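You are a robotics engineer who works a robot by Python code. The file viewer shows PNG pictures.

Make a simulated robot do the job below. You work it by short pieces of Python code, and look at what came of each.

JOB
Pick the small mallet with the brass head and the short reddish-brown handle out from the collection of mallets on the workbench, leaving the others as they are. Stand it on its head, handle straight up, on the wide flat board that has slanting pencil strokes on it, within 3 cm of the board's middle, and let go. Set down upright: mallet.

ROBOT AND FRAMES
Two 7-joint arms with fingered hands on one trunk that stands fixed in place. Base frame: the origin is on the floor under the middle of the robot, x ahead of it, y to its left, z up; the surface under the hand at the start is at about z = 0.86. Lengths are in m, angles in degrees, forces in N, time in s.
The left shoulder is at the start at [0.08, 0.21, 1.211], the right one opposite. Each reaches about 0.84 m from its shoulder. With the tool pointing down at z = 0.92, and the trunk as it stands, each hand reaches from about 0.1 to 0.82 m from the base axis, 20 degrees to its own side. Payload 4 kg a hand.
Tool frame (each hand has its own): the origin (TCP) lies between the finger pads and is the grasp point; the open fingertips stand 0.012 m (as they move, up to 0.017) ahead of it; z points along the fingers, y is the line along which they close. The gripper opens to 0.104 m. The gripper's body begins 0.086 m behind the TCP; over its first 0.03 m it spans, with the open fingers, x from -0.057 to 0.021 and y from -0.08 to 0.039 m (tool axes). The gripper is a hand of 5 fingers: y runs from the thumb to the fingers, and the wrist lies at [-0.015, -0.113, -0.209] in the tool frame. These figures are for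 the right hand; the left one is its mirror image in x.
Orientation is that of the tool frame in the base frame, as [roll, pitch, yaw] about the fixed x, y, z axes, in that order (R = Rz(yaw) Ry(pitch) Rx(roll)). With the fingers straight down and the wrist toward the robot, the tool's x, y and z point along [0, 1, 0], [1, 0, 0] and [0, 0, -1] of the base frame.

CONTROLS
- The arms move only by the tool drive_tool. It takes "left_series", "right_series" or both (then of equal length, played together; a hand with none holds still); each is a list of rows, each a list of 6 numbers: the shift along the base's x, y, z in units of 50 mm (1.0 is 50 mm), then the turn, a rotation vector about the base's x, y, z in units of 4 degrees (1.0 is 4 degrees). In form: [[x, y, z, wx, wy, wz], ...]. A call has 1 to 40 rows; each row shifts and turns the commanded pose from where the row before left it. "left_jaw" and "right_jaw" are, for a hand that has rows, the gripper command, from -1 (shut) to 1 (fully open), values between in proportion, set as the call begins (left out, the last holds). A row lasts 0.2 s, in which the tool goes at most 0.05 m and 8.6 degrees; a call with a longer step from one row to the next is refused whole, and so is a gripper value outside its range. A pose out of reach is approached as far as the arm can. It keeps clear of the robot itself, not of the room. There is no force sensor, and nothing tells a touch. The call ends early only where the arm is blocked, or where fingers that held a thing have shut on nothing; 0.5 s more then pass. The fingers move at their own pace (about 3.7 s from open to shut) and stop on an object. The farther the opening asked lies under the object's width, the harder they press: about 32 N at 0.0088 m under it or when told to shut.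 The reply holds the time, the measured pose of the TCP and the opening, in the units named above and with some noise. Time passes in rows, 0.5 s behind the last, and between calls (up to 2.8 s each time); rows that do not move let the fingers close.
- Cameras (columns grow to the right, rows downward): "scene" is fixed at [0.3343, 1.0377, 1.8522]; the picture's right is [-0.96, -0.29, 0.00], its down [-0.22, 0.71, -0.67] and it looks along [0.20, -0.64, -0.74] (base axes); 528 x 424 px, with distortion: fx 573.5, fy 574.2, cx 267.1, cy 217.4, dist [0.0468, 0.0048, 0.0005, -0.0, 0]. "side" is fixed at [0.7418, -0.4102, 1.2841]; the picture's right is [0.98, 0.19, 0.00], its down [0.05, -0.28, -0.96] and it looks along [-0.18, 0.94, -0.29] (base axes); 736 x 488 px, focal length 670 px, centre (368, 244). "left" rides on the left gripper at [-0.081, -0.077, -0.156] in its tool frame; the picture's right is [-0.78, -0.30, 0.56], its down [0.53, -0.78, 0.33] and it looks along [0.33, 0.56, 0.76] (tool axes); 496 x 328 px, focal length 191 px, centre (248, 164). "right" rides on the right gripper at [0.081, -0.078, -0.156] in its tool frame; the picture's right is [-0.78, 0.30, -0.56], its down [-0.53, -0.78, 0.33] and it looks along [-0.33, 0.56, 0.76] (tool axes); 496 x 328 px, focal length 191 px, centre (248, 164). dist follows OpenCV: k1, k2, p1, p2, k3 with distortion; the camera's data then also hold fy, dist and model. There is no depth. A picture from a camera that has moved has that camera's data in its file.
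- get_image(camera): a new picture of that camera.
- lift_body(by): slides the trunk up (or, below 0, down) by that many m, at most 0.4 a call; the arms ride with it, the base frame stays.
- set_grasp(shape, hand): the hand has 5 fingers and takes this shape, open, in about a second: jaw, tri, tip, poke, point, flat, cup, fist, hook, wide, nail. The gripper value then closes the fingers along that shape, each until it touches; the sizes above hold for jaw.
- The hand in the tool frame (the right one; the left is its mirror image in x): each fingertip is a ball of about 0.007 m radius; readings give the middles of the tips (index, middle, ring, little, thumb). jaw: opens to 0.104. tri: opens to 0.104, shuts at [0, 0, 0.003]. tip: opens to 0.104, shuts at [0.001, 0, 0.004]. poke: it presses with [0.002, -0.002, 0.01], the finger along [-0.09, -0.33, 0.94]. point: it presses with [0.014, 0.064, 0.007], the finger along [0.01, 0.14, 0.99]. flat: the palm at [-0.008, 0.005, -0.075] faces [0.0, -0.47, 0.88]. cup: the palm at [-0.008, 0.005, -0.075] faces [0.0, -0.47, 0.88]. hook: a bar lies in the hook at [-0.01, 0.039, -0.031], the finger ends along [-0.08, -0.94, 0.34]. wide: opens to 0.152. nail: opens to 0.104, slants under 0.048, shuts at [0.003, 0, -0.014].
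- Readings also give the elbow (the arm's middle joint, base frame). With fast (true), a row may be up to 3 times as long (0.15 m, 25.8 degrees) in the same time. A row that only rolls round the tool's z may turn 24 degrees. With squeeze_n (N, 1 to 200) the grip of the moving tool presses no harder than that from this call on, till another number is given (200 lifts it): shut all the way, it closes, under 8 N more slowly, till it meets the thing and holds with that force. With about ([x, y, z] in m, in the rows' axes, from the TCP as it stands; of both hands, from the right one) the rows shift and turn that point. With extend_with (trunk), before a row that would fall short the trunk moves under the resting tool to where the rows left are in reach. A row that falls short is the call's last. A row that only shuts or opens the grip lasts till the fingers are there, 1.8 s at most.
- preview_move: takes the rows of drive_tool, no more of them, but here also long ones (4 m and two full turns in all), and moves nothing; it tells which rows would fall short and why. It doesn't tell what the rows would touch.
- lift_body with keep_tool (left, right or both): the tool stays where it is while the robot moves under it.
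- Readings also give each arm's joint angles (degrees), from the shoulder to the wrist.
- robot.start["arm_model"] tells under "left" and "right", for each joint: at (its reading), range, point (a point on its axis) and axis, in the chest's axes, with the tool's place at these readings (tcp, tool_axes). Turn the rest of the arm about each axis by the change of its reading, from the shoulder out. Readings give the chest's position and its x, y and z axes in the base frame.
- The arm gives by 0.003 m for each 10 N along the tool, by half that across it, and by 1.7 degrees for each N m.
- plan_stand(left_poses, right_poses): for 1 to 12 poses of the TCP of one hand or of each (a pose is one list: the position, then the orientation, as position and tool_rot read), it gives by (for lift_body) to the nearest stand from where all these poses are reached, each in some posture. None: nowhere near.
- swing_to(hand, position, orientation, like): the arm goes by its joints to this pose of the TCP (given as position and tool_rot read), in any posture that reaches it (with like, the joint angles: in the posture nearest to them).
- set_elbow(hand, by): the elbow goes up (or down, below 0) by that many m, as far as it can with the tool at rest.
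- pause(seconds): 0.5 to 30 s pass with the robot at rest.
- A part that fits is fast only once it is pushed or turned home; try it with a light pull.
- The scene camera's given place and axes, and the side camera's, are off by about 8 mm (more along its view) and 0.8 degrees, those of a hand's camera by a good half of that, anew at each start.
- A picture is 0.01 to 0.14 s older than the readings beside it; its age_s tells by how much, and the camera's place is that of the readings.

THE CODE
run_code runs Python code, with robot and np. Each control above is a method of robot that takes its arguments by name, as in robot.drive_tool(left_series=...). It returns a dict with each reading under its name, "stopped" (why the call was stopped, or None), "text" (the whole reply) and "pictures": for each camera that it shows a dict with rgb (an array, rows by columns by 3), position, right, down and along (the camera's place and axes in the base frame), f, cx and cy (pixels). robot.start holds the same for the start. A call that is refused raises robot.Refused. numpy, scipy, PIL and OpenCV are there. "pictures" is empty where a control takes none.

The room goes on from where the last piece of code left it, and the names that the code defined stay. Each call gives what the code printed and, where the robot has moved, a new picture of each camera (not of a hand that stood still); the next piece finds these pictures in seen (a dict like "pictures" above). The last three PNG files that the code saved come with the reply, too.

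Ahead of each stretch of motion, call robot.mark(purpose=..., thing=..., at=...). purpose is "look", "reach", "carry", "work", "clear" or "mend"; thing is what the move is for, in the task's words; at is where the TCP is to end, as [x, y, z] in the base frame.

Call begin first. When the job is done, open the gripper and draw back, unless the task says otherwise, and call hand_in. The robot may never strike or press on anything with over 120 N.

Request:
begin()

```text
The code runs in /workdir/runs/start0.
time_s: 0.0
left_position: [0.3422, 0.4432, 1.1226]
left_tool_rot: [-179.8, 0.2, 90.0]
left_grip_width: 0.1036
left_shape: jaw
left_fingertips: [[-0.0066, 0.0577, 0.003], [0.0108, 0.0591, 0.0035], [0.0283, 0.0601, -0.0005], [0.043, 0.0572, -0.0186], [-0.001, -0.0594, 0.0022]]
left_joint angles: [-90.7, -66.5, 145.6, 109.9, 76.6, -110.9, 0.5]
left_elbow: [0.0703, 0.4808, 1.0766]
right_position: [0.5862, 0.0328, 1.1676]
right_tool_rot: [-179.9, 0.1, 90.1]
right_grip_width: 0.1038
right_shape: jaw
right_fingertips: [[0.0068, 0.0578, 0.0029], [-0.0115, 0.0587, 0.0042], [-0.0278, 0.0593, 0.0001], [-0.0434, 0.0573, -0.0188], [-0.0003, -0.0592, 0.0018]]
right_joint angles: [-14.0, 81.0, -28.2, 66.7, 12.4, -110.3, 35.6]
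right_elbow: [0.3682, -0.1485, 1.1442]
trunk travel left (down, up): [-0.586, 0.254]
chest position: [0.0037, 0.0023, 1.2121]
chest axes: [[1.0, -0.0002, -0.0024], [0.0002, 1.0, -0.0016], [0.0024, 0.0016, 1.0]]
at 0 s; pictures: scene, right, left, side
```

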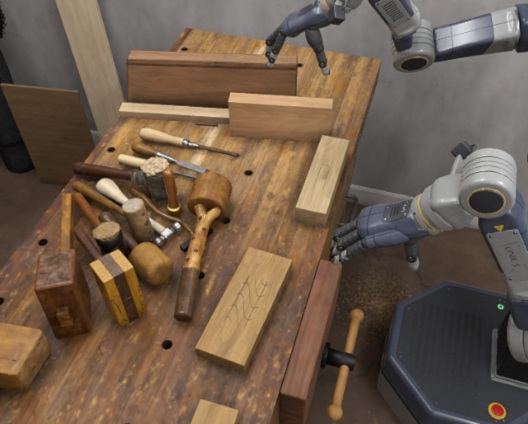

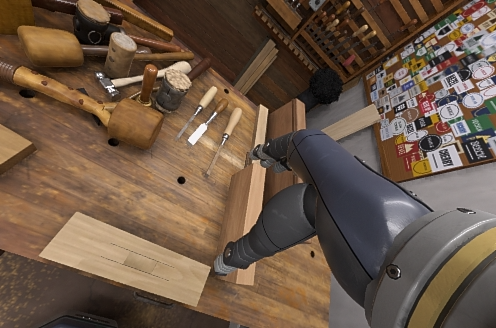

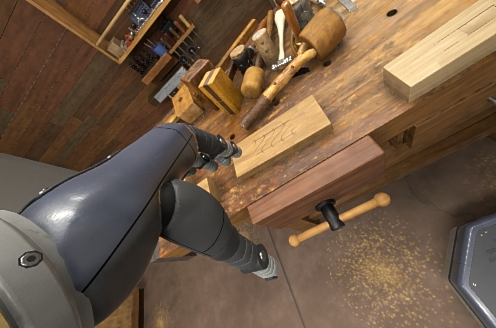

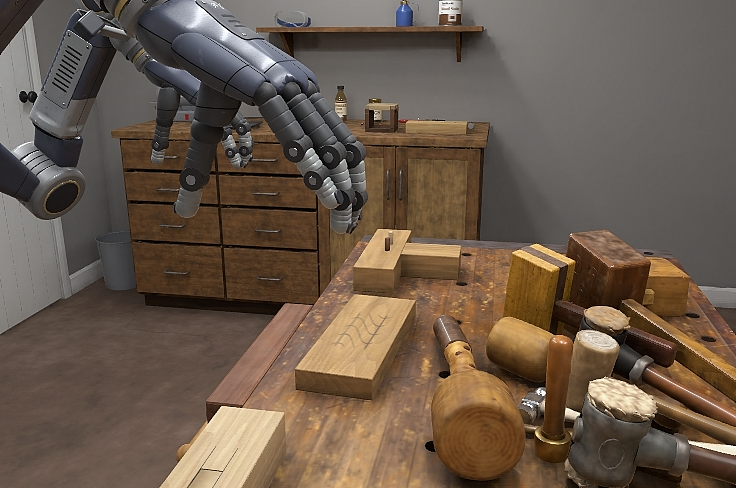

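```python
from PIL import Image
import cv2
S=robot.start
print(S.keys())
P=S['pictures']
for k,p in P.items():
    print(k,{a:(b if a!='rgb' else b.shape) for a,b in p.items()})
def crop(p,box,s,name):
    im=Image.fromarray(p['rgb']).crop(box); im=im.resize((im.width*s,im.height*s),Image.BICUBIC); im.save(name)
crop(P['scene'],(110,130,260,280),6,'a.png')
crop(P['side'],(480,300,680,488),5,'b.png')
crop(P['right'],(80,20,220,160),6,'c.png')
print(S['arm_model'])
```

```text
dict_keys(['stopped', 'text', 'time_s', 'left_position', 'left_tool_rot', 'left_grip_width', 'left_shape', 'left_fingertips', 'left_joint angles', 'left_elbow', 'right_position', 'right_tool_rot', 'right_grip_width', 'right_shape', 'right_fingertips', 'right_joint angles', 'right_elbow', 'trunk travel left (down, up)', 'chest position', 'chest axes', 'pictures', 'arm_model'])
scene {'position': array([0.3343, 1.0377, 1.8522]), 'right': array([-0.9564, -0.2922,  0.    ]), 'down': array([-0.2163,  0.7079, -0.6724]), 'along': array([ 0.1964, -0.643 , -0.7402]), 'f': 573.5, 'cx': 267.1, 'cy': 217.4, 'fy': 574.2, 'dist': array([ 0.0468,  0.0048,  0.0005, -0.    ,  0.    ]), 'model': 'radial', 'age_s': 0.101, 'rgb': (424, 528, 3)}
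right {'position': array([0.509 , 0.1111, 1.3225]), 'right': array([ 0.2965, -0.7761,  0.5565]), 'down': array([-0.7768, -0.535 , -0.3323]), 'along': array([ 0.5556, -0.3337, -0.7615]), 'f': 190.9, 'cx': 248.0, 'cy': 164.0, 'age_s': 0.021, 'rgb': (328, 496, 3)}
left {'position': array([0.2653, 0.364 , 1.278 ]), 'right': array([-0.2971, -0.7764, -0.5558]), 'down': array([-0.7775,  0.5347, -0.3312]), 'along': array([ 0.5542,  0.3337, -0.7625]), 'f': 190.9, 'cx': 248.0, 'cy': 164.0, 'age_s': 0.014, 'rgb': (328, 496, 3)}
side {'position': array([ 0.7418, -0.4102,  1.2841]), 'right': array([0.9822, 0.1877, 0.    ]), 'down': array([ 0.0544, -0.2845, -0.9571]), 'along': array([-0.1796,  0.9401, -0.2896]), 'f': 670.4, 'cx': 368.0, 'cy': 244.0, 'age_s': 0.081, 'rgb': (488, 736, 3)}
{'left': {'at': [-90.65, -66.47, 145.63, 109.85, 76.59, -110.88, 0.47], 'range': [[-107.0, 107.0], [-66.0, 124.0], [-147.0, 147.0], [2.0, 147.0], [-164.0, 164.0], [-115.0, 115.0], [-172.0, 172.0]], 'point': [[0.077, 0.2079, 0.0706], [0.0771, 0.208, 0.0006], [0.0782, 0.2906, -0.0352], [0.0692, 0.4768, -0.1339], [0.1159, 0.4565, -0.0501], [0.2239, 0.4547, 0.123], [0.2662, 0.4548, 0.0673]], 'axis': [[-0.0024, -0.0016, 1.0], [-0.9999, 0.0114, -0.0023], [-0.0114, -0.9174, 0.3978], [0.824, -0.234, -0.5161], [-0.529, 0.0088, -0.8486], [-0.0064, -1.0, -0.0064], [-0.6044, -0.0012, 0.7967]], 'slides': [False, False, False, False, False, False, False], 'tcp': [0.338, 0.4401, -0.0859], 'tool_axes': [[-0.0001, 1.0, 0.0014], [1.0, 0.0001, 0.0032], [0.0032, 0.0014, -1.0]]}, 'right': {'at': [-13.96, 80.97, -28.2, 66.66, 12.4, -110.34, 35.64], 'range': [[-107.0, 107.0], [-66.0, 124.0], [-147.0, 147.0], [2.0, 147.0], [-164.0, 164.0], [-115.0, 115.0], [-172.0, 172.0]], 'point': [[0.077, -0.2121, 0.0699], [0.0771, -0.212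, -0.0001], [0.1634, -0.1905, -0.0139], [0.3644, -0.1502, -0.0638], [0.385, -0.0984, 0.0169], [0.4659, 0.0128, 0.1676], [0.5083, 0.0129, 0.1119]], 'axis': [[0.0024, 0.0016, -1.0], [0.2412, -0.9705, -0.001], [0.9588, 0.2385, -0.1542], [0.2834, -0.8381, 0.4661], [0.3966, 0.5449, 0.7388], [0.4644, -0.8133, 0.3506], [0.6047, 0.0019, -0.7965]], 'slides': [False, False, False, False, False, False, False], 'tcp': [0.5801, 0.0283, -0.0412], 'tool_axes': [[-0.0003, 1.0, 0.0021], [1.0, 0.0003, 0.0036], [0.0036, 0.0021, -1.0]]}}
at 0 s; pictures: a.png, b.png, c.png
```

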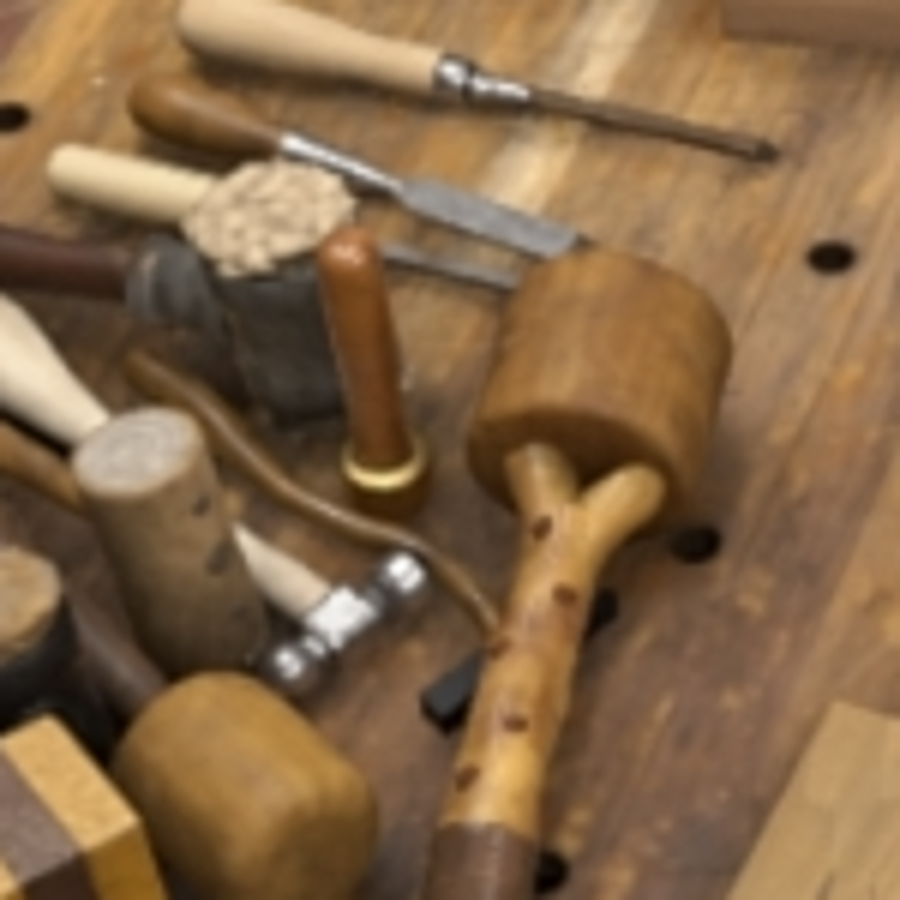

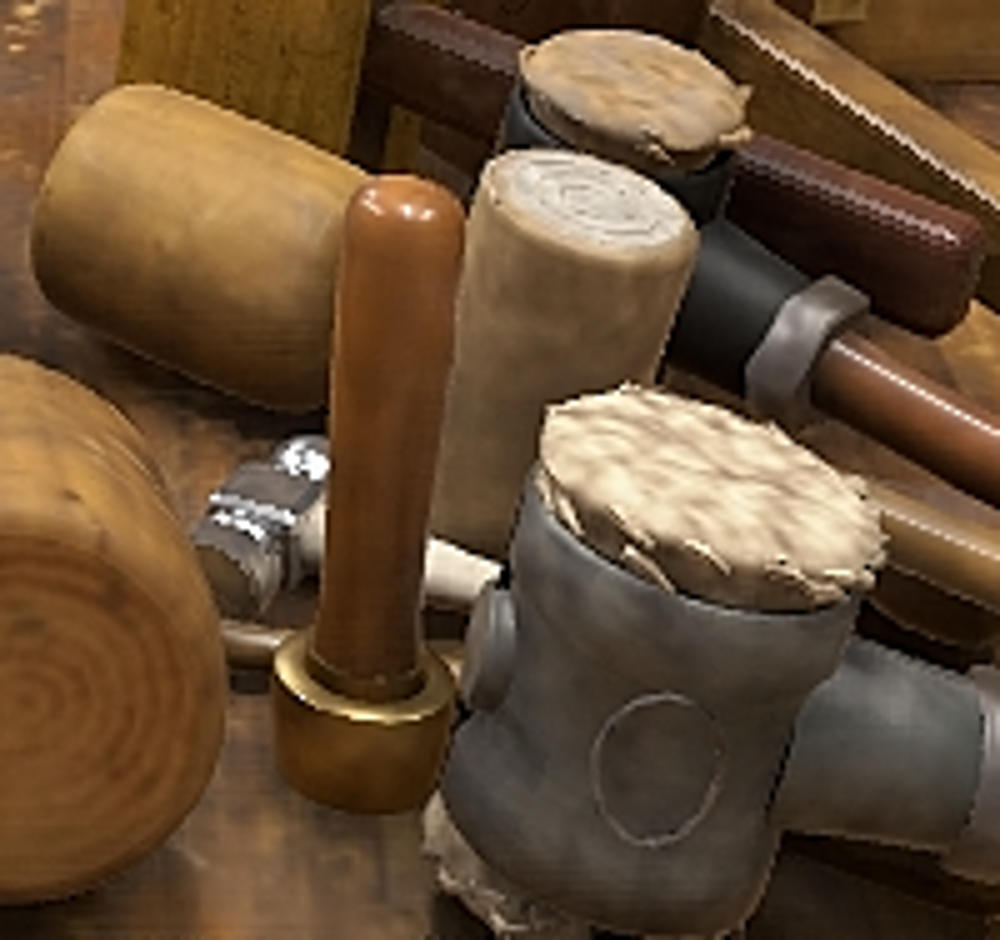

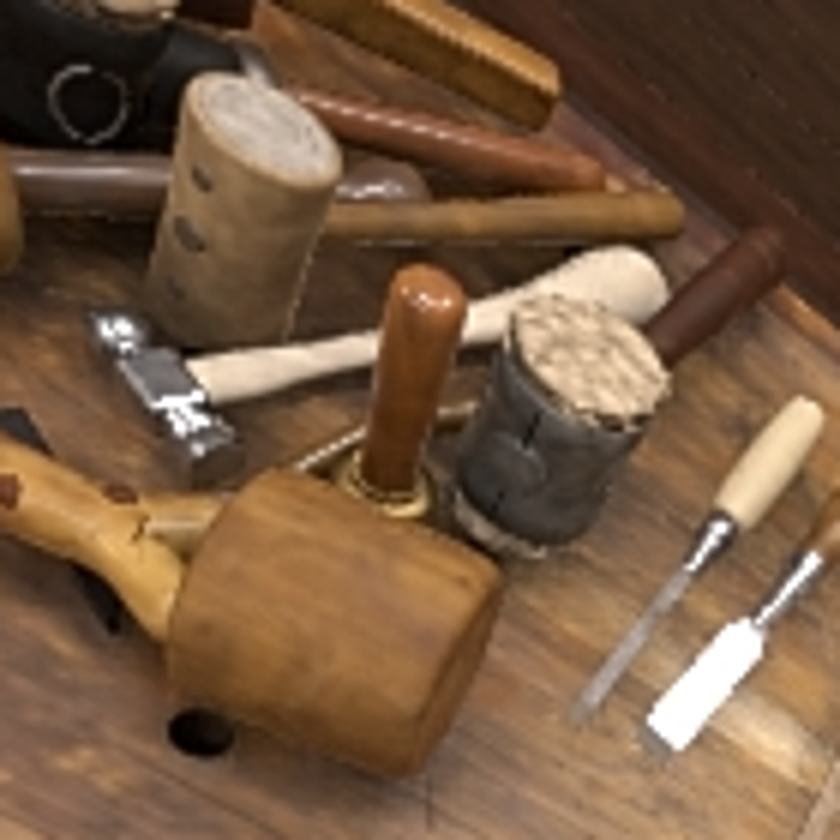

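```python
def ray(p,u,v):
    fx=p['f']; fy=p.get('fy',fx)
    x=(u-p['cx'])/fx; y=(v-p['cy'])/fy
    if 'dist' in p:
        q=cv2.undistortPoints(np.array([[[u,v]]],float),np.array([[fx,0,p['cx']],[0,fy,p['cy']],[0,0,1]]),np.array(p['dist']))[0,0]; x,y=q
    d=np.array(p['along'])+x*np.array(p['right'])+y*np.array(p['down'])
    return np.array(p['position']),d/np.linalg.norm(d)
def tri(obs):
    A=np.zeros((3,3));b=np.zeros(3);rs=[]
    for p,u,v in obs:
        o,d=ray(p,u,v);M=np.eye(3)-np.outer(d,d);A+=M;b+=M@o;rs.append((o,M))
    X=np.linalg.solve(A,b)
    return X.round(4),[round(float(np.linalg.norm(M@(X-o))),4) for o,M in rs]
def onz(p,u,v,z):
    o,d=ray(p,u,v);return (o+d*(z-o[2])/d[2]).round(4)
def proj(p,X):
    d=np.array(X)-p['position'];z=d@p['along'];x=d@p['right']/z;y=d@p['down']/z
    if 'dist' in p:
        k=p['dist'];r=x*x+y*y;s=1+k[0]*r+k[1]*r*r
        x,y=x*s+2*k[2]*x*y+k[3]*(r+2*x*x),y*s+k[2]*(r+2*y*y)+2*k[3]*x*y
    return np.array([p['cx']+p['f']*x,p['cy']+p.get('fy',p['f'])*y])
sc,sd,rt,lf=P['scene'],P['side'],P['right'],P['left']
A=lambda x,y:(sc,110+x/6,130+y/6)
B=lambda x,y:(sd,480+x/5,300+y/5)
C=lambda x,y:(rt,80+x/6,20+y/6)
print('dome',tri([A(351,257),B(405,225),C(427,300)]))
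print('head top',tri([A(383,458),B(365,668),C(388,485)]))
print('rawhide top',tri([A(270,215),B(708,483),C(590,355)]))
print('log top',tri([A(140,448),B(590,200),C(265,128)]))
crop(sc,(180,235,310,385),6,'a.png')
crop(sd,(280,280,430,410),6,'b.png')
crop(lf,(220,85,345,190),7,'c.png')
```

```text
dome (array([0.81  , 0.2304, 0.9911]), [0.0047, 0.0069, 0.0046])
head top (array([0.8105, 0.2308, 0.8876]), [0.0042, 0.0069, 0.0033])
rawhide top (array([0.8647, 0.1905, 0.9612]), [0.0048, 0.0068, 0.0054])
log top (array([0.8584, 0.3142, 0.961 ]), [0.0042, 0.0079, 0.0054])
at 0 s; pictures: a.png, b.png, c.png
```

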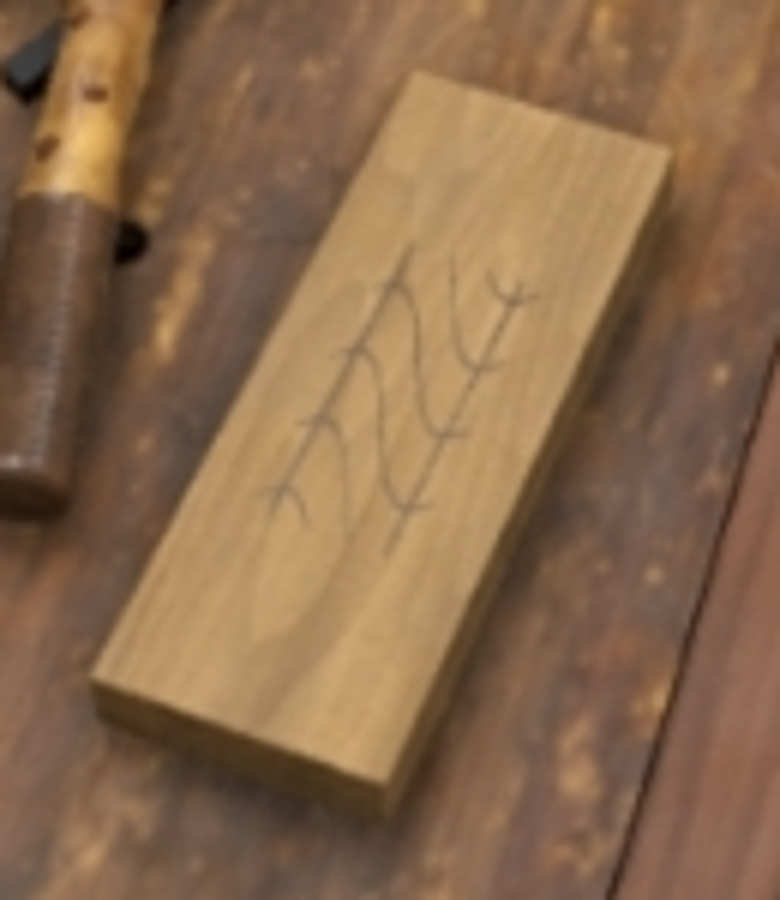

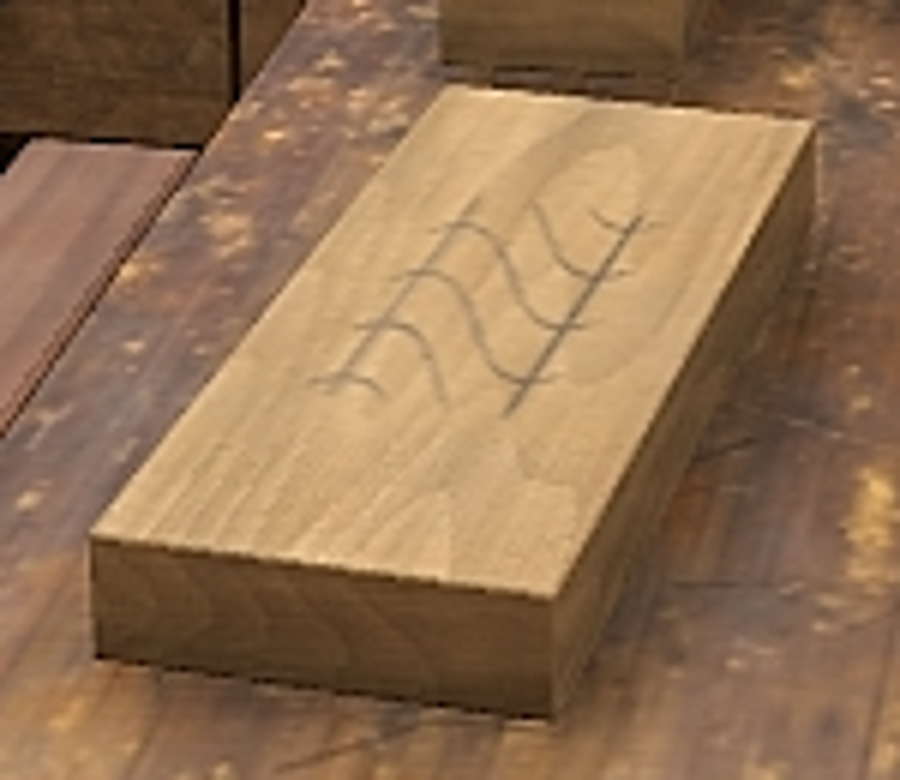

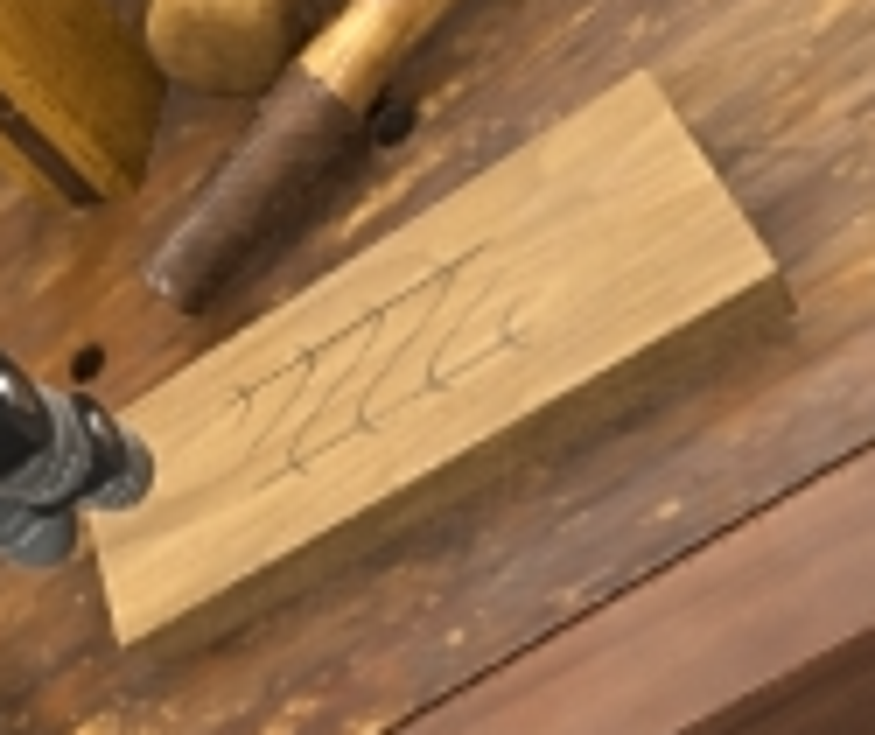

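```python
A2=lambda x,y:(sc,180+x/6,235+y/6)
B2=lambda x,y:(sd,280+x/6,280+y/6)
L2=lambda x,y:(lf,220+x/7,85+y/7)
bc=[[A2(418,70),B2(555,598),L2(642,69)],[A2(672,150),B2(91,533),L2(777,265)],[A2(386,785),B2(449,86),L2(122,646)],[A2(92,677),B2(815,122)]]
for o in bc: print(tri(o))
print(np.mean([tri(o)[0] for o in bc],0))
crop(rt,(0,0,300,328),4,'a.png')
crop(lf,(200,0,496,200),4,'b.png')
crop(sc,(100,0,400,260),4,'c.png')
```

```text
(array([0.6052, 0.3045, 0.895 ]), [0.008, 0.0059, 0.0045])
(array([0.5072, 0.3122, 0.8958]), [0.0064, 0.0047, 0.0031])
(array([0.5265, 0.5709, 0.8969]), [0.0062, 0.0064, 0.002])
(array([0.6262, 0.5601, 0.8962]), [0.0061, 0.0061])
[0.566275 0.436925 0.895975]
at 0 s; pictures: a.png, b.png, c.png
```

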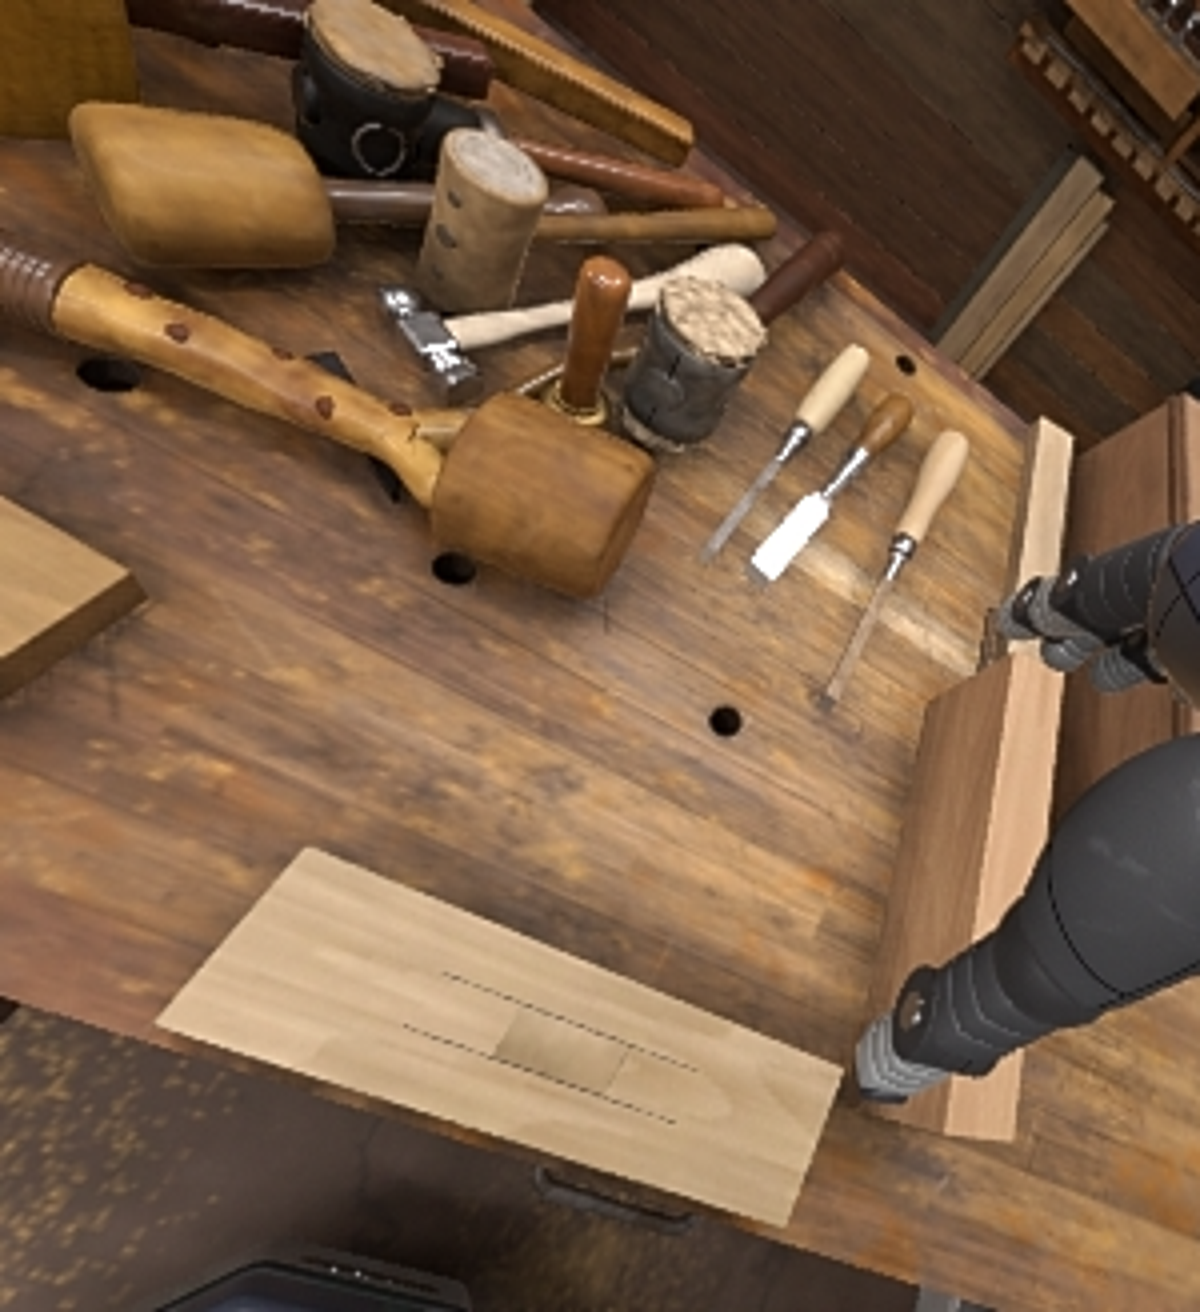

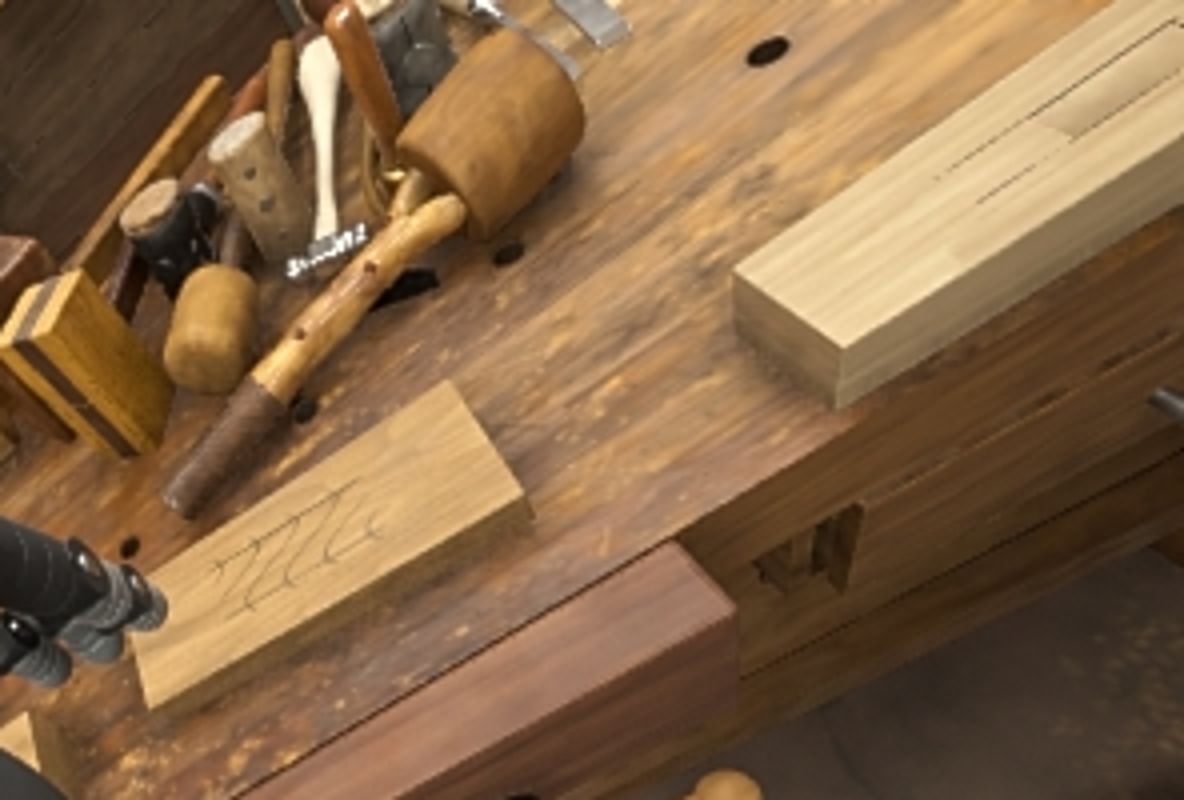

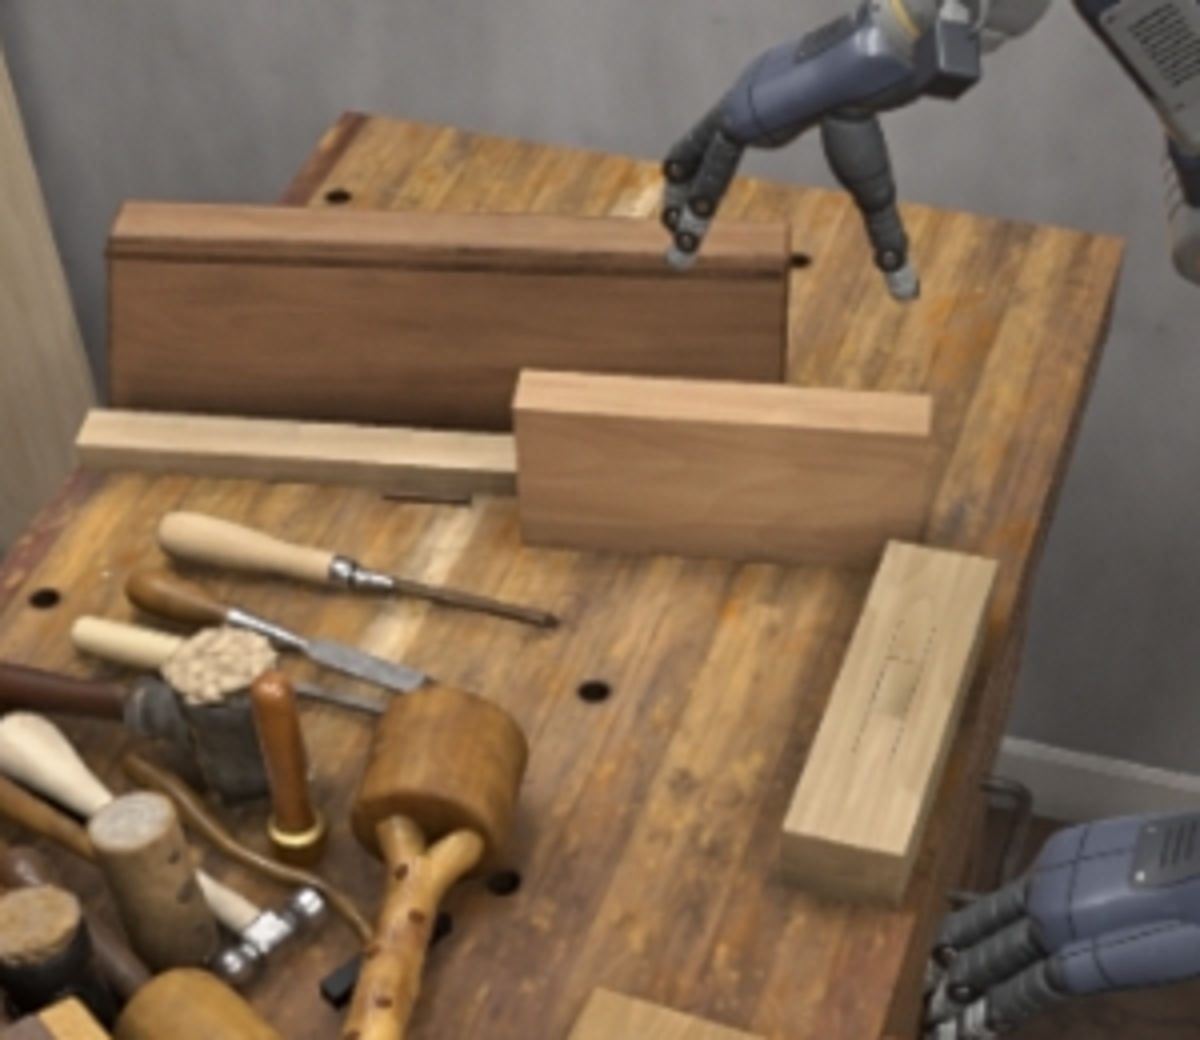

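```python
crop(sd,(130,100,430,260),4,'a.png')
crop(sd,(140,220,540,488),3,'b.png')
crop(sc,(150,180,450,424),4,'c.png')
```

```text
at 0 s; pictures: a.png, b.png, c.png
```

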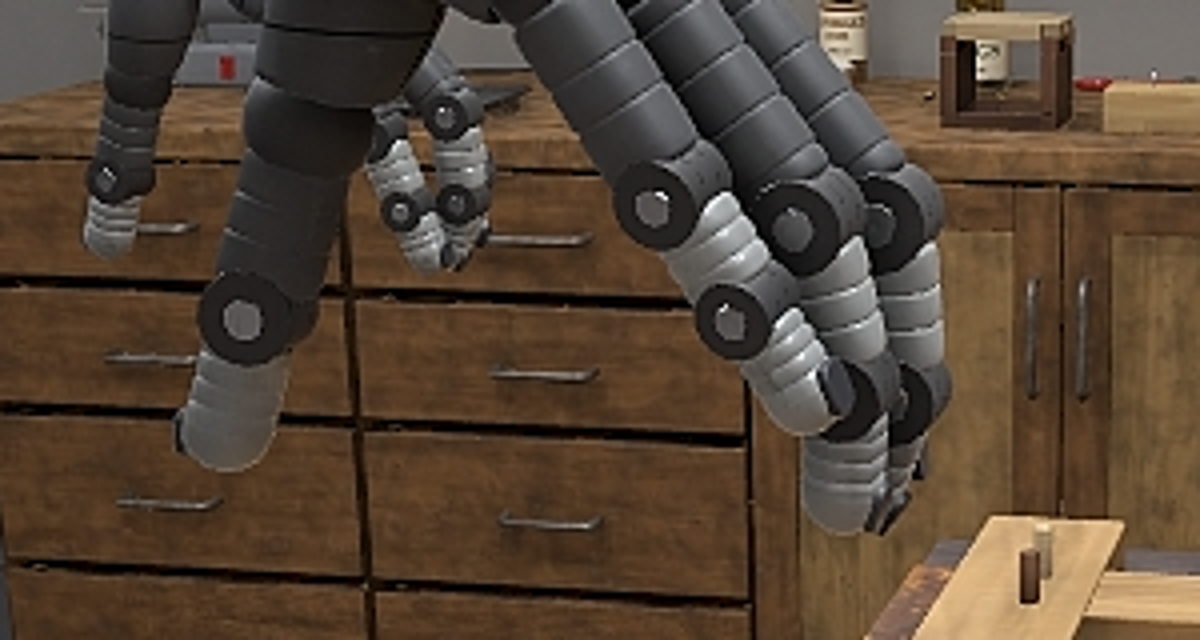

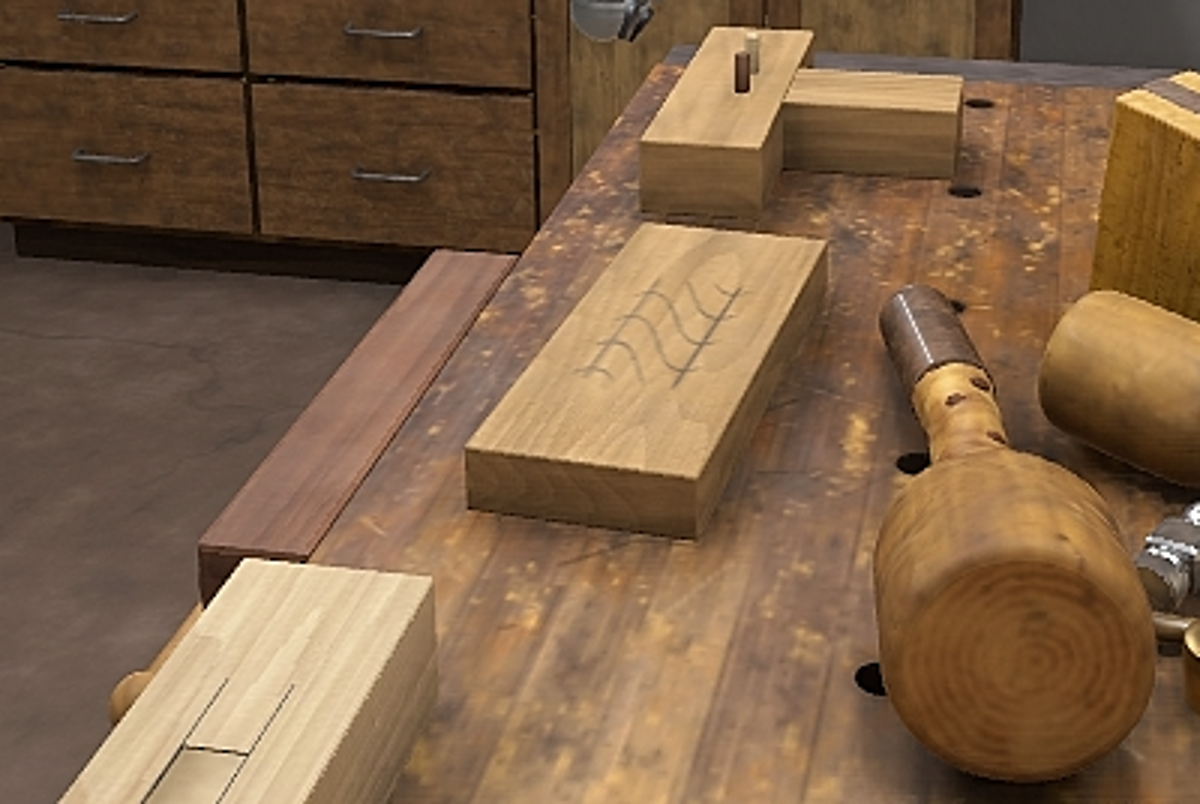

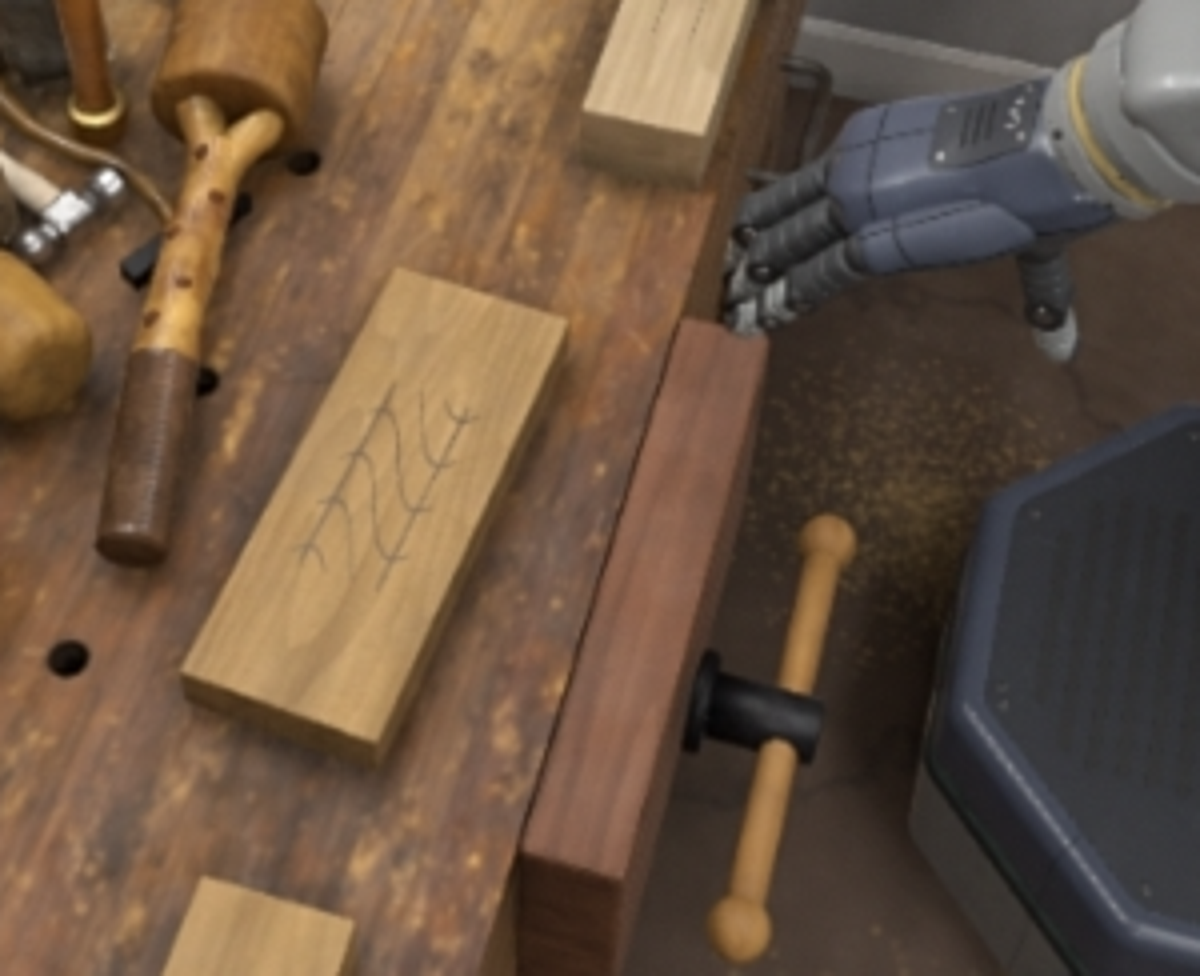

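```python
from scipy.spatial.transform import Rotation as Rot
from scipy.optimize import least_squares
def Rm(e): return Rot.from_euler('xyz',e,degrees=True).as_matrix()
def tipw(r,h,i): return np.array(r[h+'_position'])+Rm(r[h+'_tool_rot'])@np.array(r[h+'_fingertips'][i])
cams={'sc':sc,'sd':sd,'rt':rt,'lf':lf}
def mk(n,x0,y0,s): return lambda x,y:(n,x0+x/s,y0+y/s)
a1=mk('sc',110,130,6);b1=mk('sd',480,300,5);r1=mk('rt',80,20,6)
a2=mk('sc',180,235,6);b2=mk('sd',280,280,6);l2=mk('lf',220,85,7)
r3=mk('rt',0,0,4);l3=mk('lf',200,0,4);a3=mk('sc',100,0,4);b3=mk('sd',130,100,4);b4=mk('sd',140,220,3);a4=mk('sc',150,180,4)
pts={
'dome':[a1(351,257),b1(405,228),r1(427,300),l3(345,22)],
'headtop':[a1(383,458),b1(365,670),r1(388,485)],
'raw':[a1(270,215),b1(708,483),r1(590,355)],
'log':[a1(140,448),b1(590,200),r1(265,128),l3(236,137)],
'c1':[a2(418,70),b2(555,598),l2(642,69),r3(131,571)],
'c2':[a2(672,150),b2(91,533),l2(777,265)],
'c3':[a2(386,785),b2(449,86),l2(122,646)],
'c4':[a2(92,677),b2(815,122)],
'c1b':[b2(553,720),r3(148,597)],
'c2b':[b2(95,658),l2(796,313)],
'm1':[a3(783,828),b4(432,577),r3(307,846),l3(733,269)],
'm2':[a3(904,856),b4(244,559),r3(156,1023),l3(843,348)],
'm3':[a3(890,541),r3(843,1071)],
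'm4':[a3(998,561),r3(786,1227)],
'h1':[a3(594,691),r3(725,721),l3(768,51)],
'h2':[a3(502,882),r3(453,568),l3(508,254),b4(877,679)],
'h3':[a4(200,380),r3(108,374),l3(303,408),b4(915,463)],
'h4':[a4(68,658),l3(129,547)],
'h5':[a3(44,598),r3(906,365)],
'v1':[a4(682,319),l3(675,540),b4(308,557)],
'v2':[a4(768,338),l3(736,610),b4(199,544)],
}
known=[(tipw(S,'right',4),b3(228,430)),(tipw(S,'left',4),b3(108,237)),(tipw(S,'right',3),b3(800,397)),(tipw(S,'right',2),b3(843,497)),
(tipw(S,'right',4),a3(904,285)),(tipw(S,'right',0),a3(680,255)),(tipw(S,'left',4),a4(1056,342)),(tipw(S,'right',4),r3(885,1068))]
for X,(n,u,v) in known: print(n,proj(cams[n],X).round(1),u,v)
def adj(p,x):
    q=dict(p);R=Rot.from_rotvec(x[3:]).as_matrix()
    Bm=np.array([p['right'],p['down'],p['along']]).T
    B2_=Bm@R
    q['position']=p['position']+Bm@x[:3];q['right'],q['down'],q['along']=B2_.T
    return q
names=['sc','sd','rt','lf']
def BA(pts,known,cams):
    keys=list(pts)
    X0=np.concatenate([np.zeros(24)]+[tri([(cams[n],u,v) for n,u,v in pts[k]])[0] for k in keys])
    def res(x):
        cs={n:adj(cams[n],x[6*names.index(n[:2]):][:6]) for n in cams};r=[]
        for i,n in enumerate(names):
            s=1 if i<2 else .6
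            r+=list(x[6*i:6*i+3]/(np.array([.005,.005,.008])*s))+list(x[6*i+3:6*i+6]/(np.radians(.55)*s))
        D={k:x[24+3*j:27+3*j] for j,k in enumerate(keys)}
        for k in keys:
            for n,u,v in pts[k]: r+=list((proj(cs[n],D[k])-[u,v])/.5)
        for X,(n,u,v) in known: r+=list((proj(cs[n],X)-[u,v])/(1.0 if n=='sc' else 1.8))
        zs=np.array([D[k][2] for k in ['h1','h2','h3','h4','h5','c1b','c2b']]); r+=list((zs-zs.mean())/.001)
        zs=np.array([D[k][2] for k in ['c1','c2','c3','c4']]); r+=list((zs-zs.mean())/.0005)
        return np.array(r)
    o=least_squares(res,X0,loss='soft_l1',x_scale=.01)
    cov=np.linalg.inv(o.jac.T@o.jac);sg=np.sqrt(np.diag(cov))
    D={k:o.x[24+3*j:27+3*j] for j,k in enumerate(keys)}
    print('cost',o.cost,len(o.fun),len(o.x))
    for j,k in enumerate(keys): print(k,D[k].round(4),sg[24+3*j:27+3*j].round(4))
    cal={n:o.x[6*i:6*i+6] for i,n in enumerate(names)}
    for n in names: print(n,cal[n][:3].round(4),np.degrees(cal[n][3:]).round(2))
    return D,cal
D,cal=BA(pts,known,cams)
cs={n:adj(cams[n],cal[n]) for n in names}
for X,(n,u,v) in known: print(n,proj(cs[n],X).round(1),u,v)
```

```text
sd [192.6 210.4] 187.0 207.5
sd [158.6 164.1] 157.0 159.25
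sd [334.  203.4] 330.0 199.25
sd [342.8 226.2] 340.75 224.25
sc [319.9  76.4] 326.0 71.25
sc [264.9  69.5] 270.0 63.75
sc [407.6 268.8] 414.0 265.5
rt [222.6 262.4] 221.25 267.0
cost 22.017420253588313 177 87
dome [0.814  0.2388 0.9868] [0.0018 0.0018 0.0015]
headtop [0.8143 0.2396 0.8846] [0.0019 0.0025 0.0022]
raw [0.8686 0.1994 0.9578] [0.002  0.002  0.0017]
log [0.8621 0.3239 0.9573] [0.0022 0.002  0.0018]
c1 [0.6091 0.3088 0.8898] [0.0014 0.0016 0.0017]
c2 [0.511  0.3159 0.89  ] [0.0013 0.0016 0.0017]
c3 [0.5296 0.5748 0.89  ] [0.0017 0.0021 0.0018]
c4 [0.6282 0.5674 0.8901] [0.0019 0.0022 0.0018]
c1b [0.6088 0.3094 0.8615] [0.0015 0.0019 0.0019]
c2b [0.5106 0.3164 0.8611] [0.0014 0.0018 0.0018]
m1 [0.5396 0.1855 0.9103] [0.0011 0.0015 0.0015]
m2 [0.4708 0.185  0.9096] [0.0011 0.0015 0.0015]
m3 [ 0.5403 -0.0744  0.9087] [0.0016 0.0033 0.0042]
m4 [ 0.472  -0.0754  0.9085] [0.0014 0.0031 0.004 ]
h1 [0.6926 0.0628 0.8615] [0.0018 0.002  0.002 ]
h2 [0.6909 0.2291 0.8612] [0.0018 0.0017 0.0018]
h3 [0.6906 0.3911 0.862 ] [0.0019 0.0019 0.0019]
h4 [0.6915 0.5625 0.8615] [0.0023 0.0022 0.002 ]
h5 [1.0583 0.0864 0.8613] [0.0034 0.0029 0.0021]
v1 [0.4576 0.272  0.858 ] [0.0013 0.0017 0.0018]
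v2 [0.4106 0.2726 0.8583] [0.0013 0.0016 0.0018]
sc [-0.0061  0.0008  0.0032] [-0.36 -0.23 -0.11]
sd [ 0.0037 -0.0013  0.0133] [-0.36 -0.34 -0.12]
rt [ 0.0012 -0.0036 -0.0043] [ 0.07 -0.08 -0.01]
lf [ 0.0015 -0.0004  0.0052] [-0.07  0.01 -0.12]
sd [186.7 206.8] 187.0 207.5
sd [157.2 159.3] 157.0 159.25
sd [330.8 199.9] 330.0 199.25
sd [340.2 223.4] 340.75 224.25
sc [325.7  71.8] 326.0 71.25
sc [270.4  64.9] 270.0 63.75
sc [414.3 265.1] 414.0 265.5
rt [222.1 264.3] 221.25 267.0
at 0 s; pictures: none, as the robot has not moved
```

```python
M=np.array([0.814,0.239]); BC=np.mean([D[k] for k in ['c1','c2','c3','c4']],0); print(BC)
def Rg(psi,th,al=0):
    R0=Rm([180,0,90+psi])
    # lean about the closing line (th), then about the level axis across it (al)
    y=R0[:,1]; x=R0[:,0]
    return Rot.from_rotvec(-x*np.radians(al)).as_matrix()@Rot.from_rotvec(-y*np.radians(th)).as_matrix()@R0
def eul(R): return Rot.from_matrix(R).as_euler('xyz',degrees=True)
def rows_between(p0,R0,p1,R1,n):
    dp=(np.array(p1)-p0)/n/.05; w=np.degrees(Rot.from_matrix(R1@R0.T).as_rotvec())/n/4
    return [list(map(float,np.r_[dp,w]))]*n
p0=np.array(S['left_position']);R0=Rm(S['left_tool_rot'])
for psi,th,al in [(40,25,3),(45,28,0)]:
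    R=Rg(psi,th,al);g=np.r_[M,0.972]
    w=g+R@[0.015,-0.113,-0.209]
    print(R.round(3),eul(R),w,np.linalg.norm(w-[.0808,.2103,1.2125]))
    pre=g+[0,0,.07]
    print(robot.preview_move(left_series=rows_between(p0,R0,pre,R,14)+rows_between(pre,R,g,R,3))['text'])
    print(robot.plan_stand(left_poses=[list(map(float,np.r_[q,eul(R)])) for q in (pre,g,np.r_[BC[:2],1.0])])['text'])
```

```text
[0.56946353 0.44171157 0.88998254]
[[-0.566  0.765  0.308]
 [ 0.708  0.642 -0.293]
 [-0.422  0.052 -0.905]] [176.69052341  24.9633901  128.60199364] [0.65470157 0.23838225 1.14891419] 0.5780958260921264
left hand would fall short: row 4, 5, 6, 7, 8, 9, 10, 11, 12, 13, 14 (row 4: joint 1, 2 at its end (1 is at the shoulder); short by 0.019 m and 2.0 degrees; another posture of the arm reaches the last pose; with extend_with the robot looks for a place from which the rows are in reach)
left fingertips at the last pose, as now bent (base frame): [[0.863, 0.27, 0.975], [0.854, 0.283, 0.967], [0.844, 0.297, 0.964], [0.827, 0.311, 0.974], [0.769, 0.2, 0.967]]
by: None
[[-0.624  0.707  0.332]
 [ 0.624  0.707 -0.332]
 [-0.469  0.    -0.883]] [180.  28. 135.] [0.65535086 0.23784301 1.14949397] 0.5786510722750784
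left hand would fall short: row 4, 5, 6, 7, 8, 9, 10, 11, 12, 13, 14 (row 4: joint 1, 2 at its end (1 is at the shoulder); short by 0.019 m and 2.0 degrees; another posture of the arm reaches the last pose; with extend_with the robot looks for a place from which the rows are in reach)
left fingertips at the last pose, as now bent (base frame): [[0.86, 0.274, 0.972], [0.85, 0.285, 0.964], [0.839, 0.298, 0.959], [0.821, 0.312, 0.969], [0.773, 0.196, 0.97]]
by: None
at 0 s; pictures: scene, side
```

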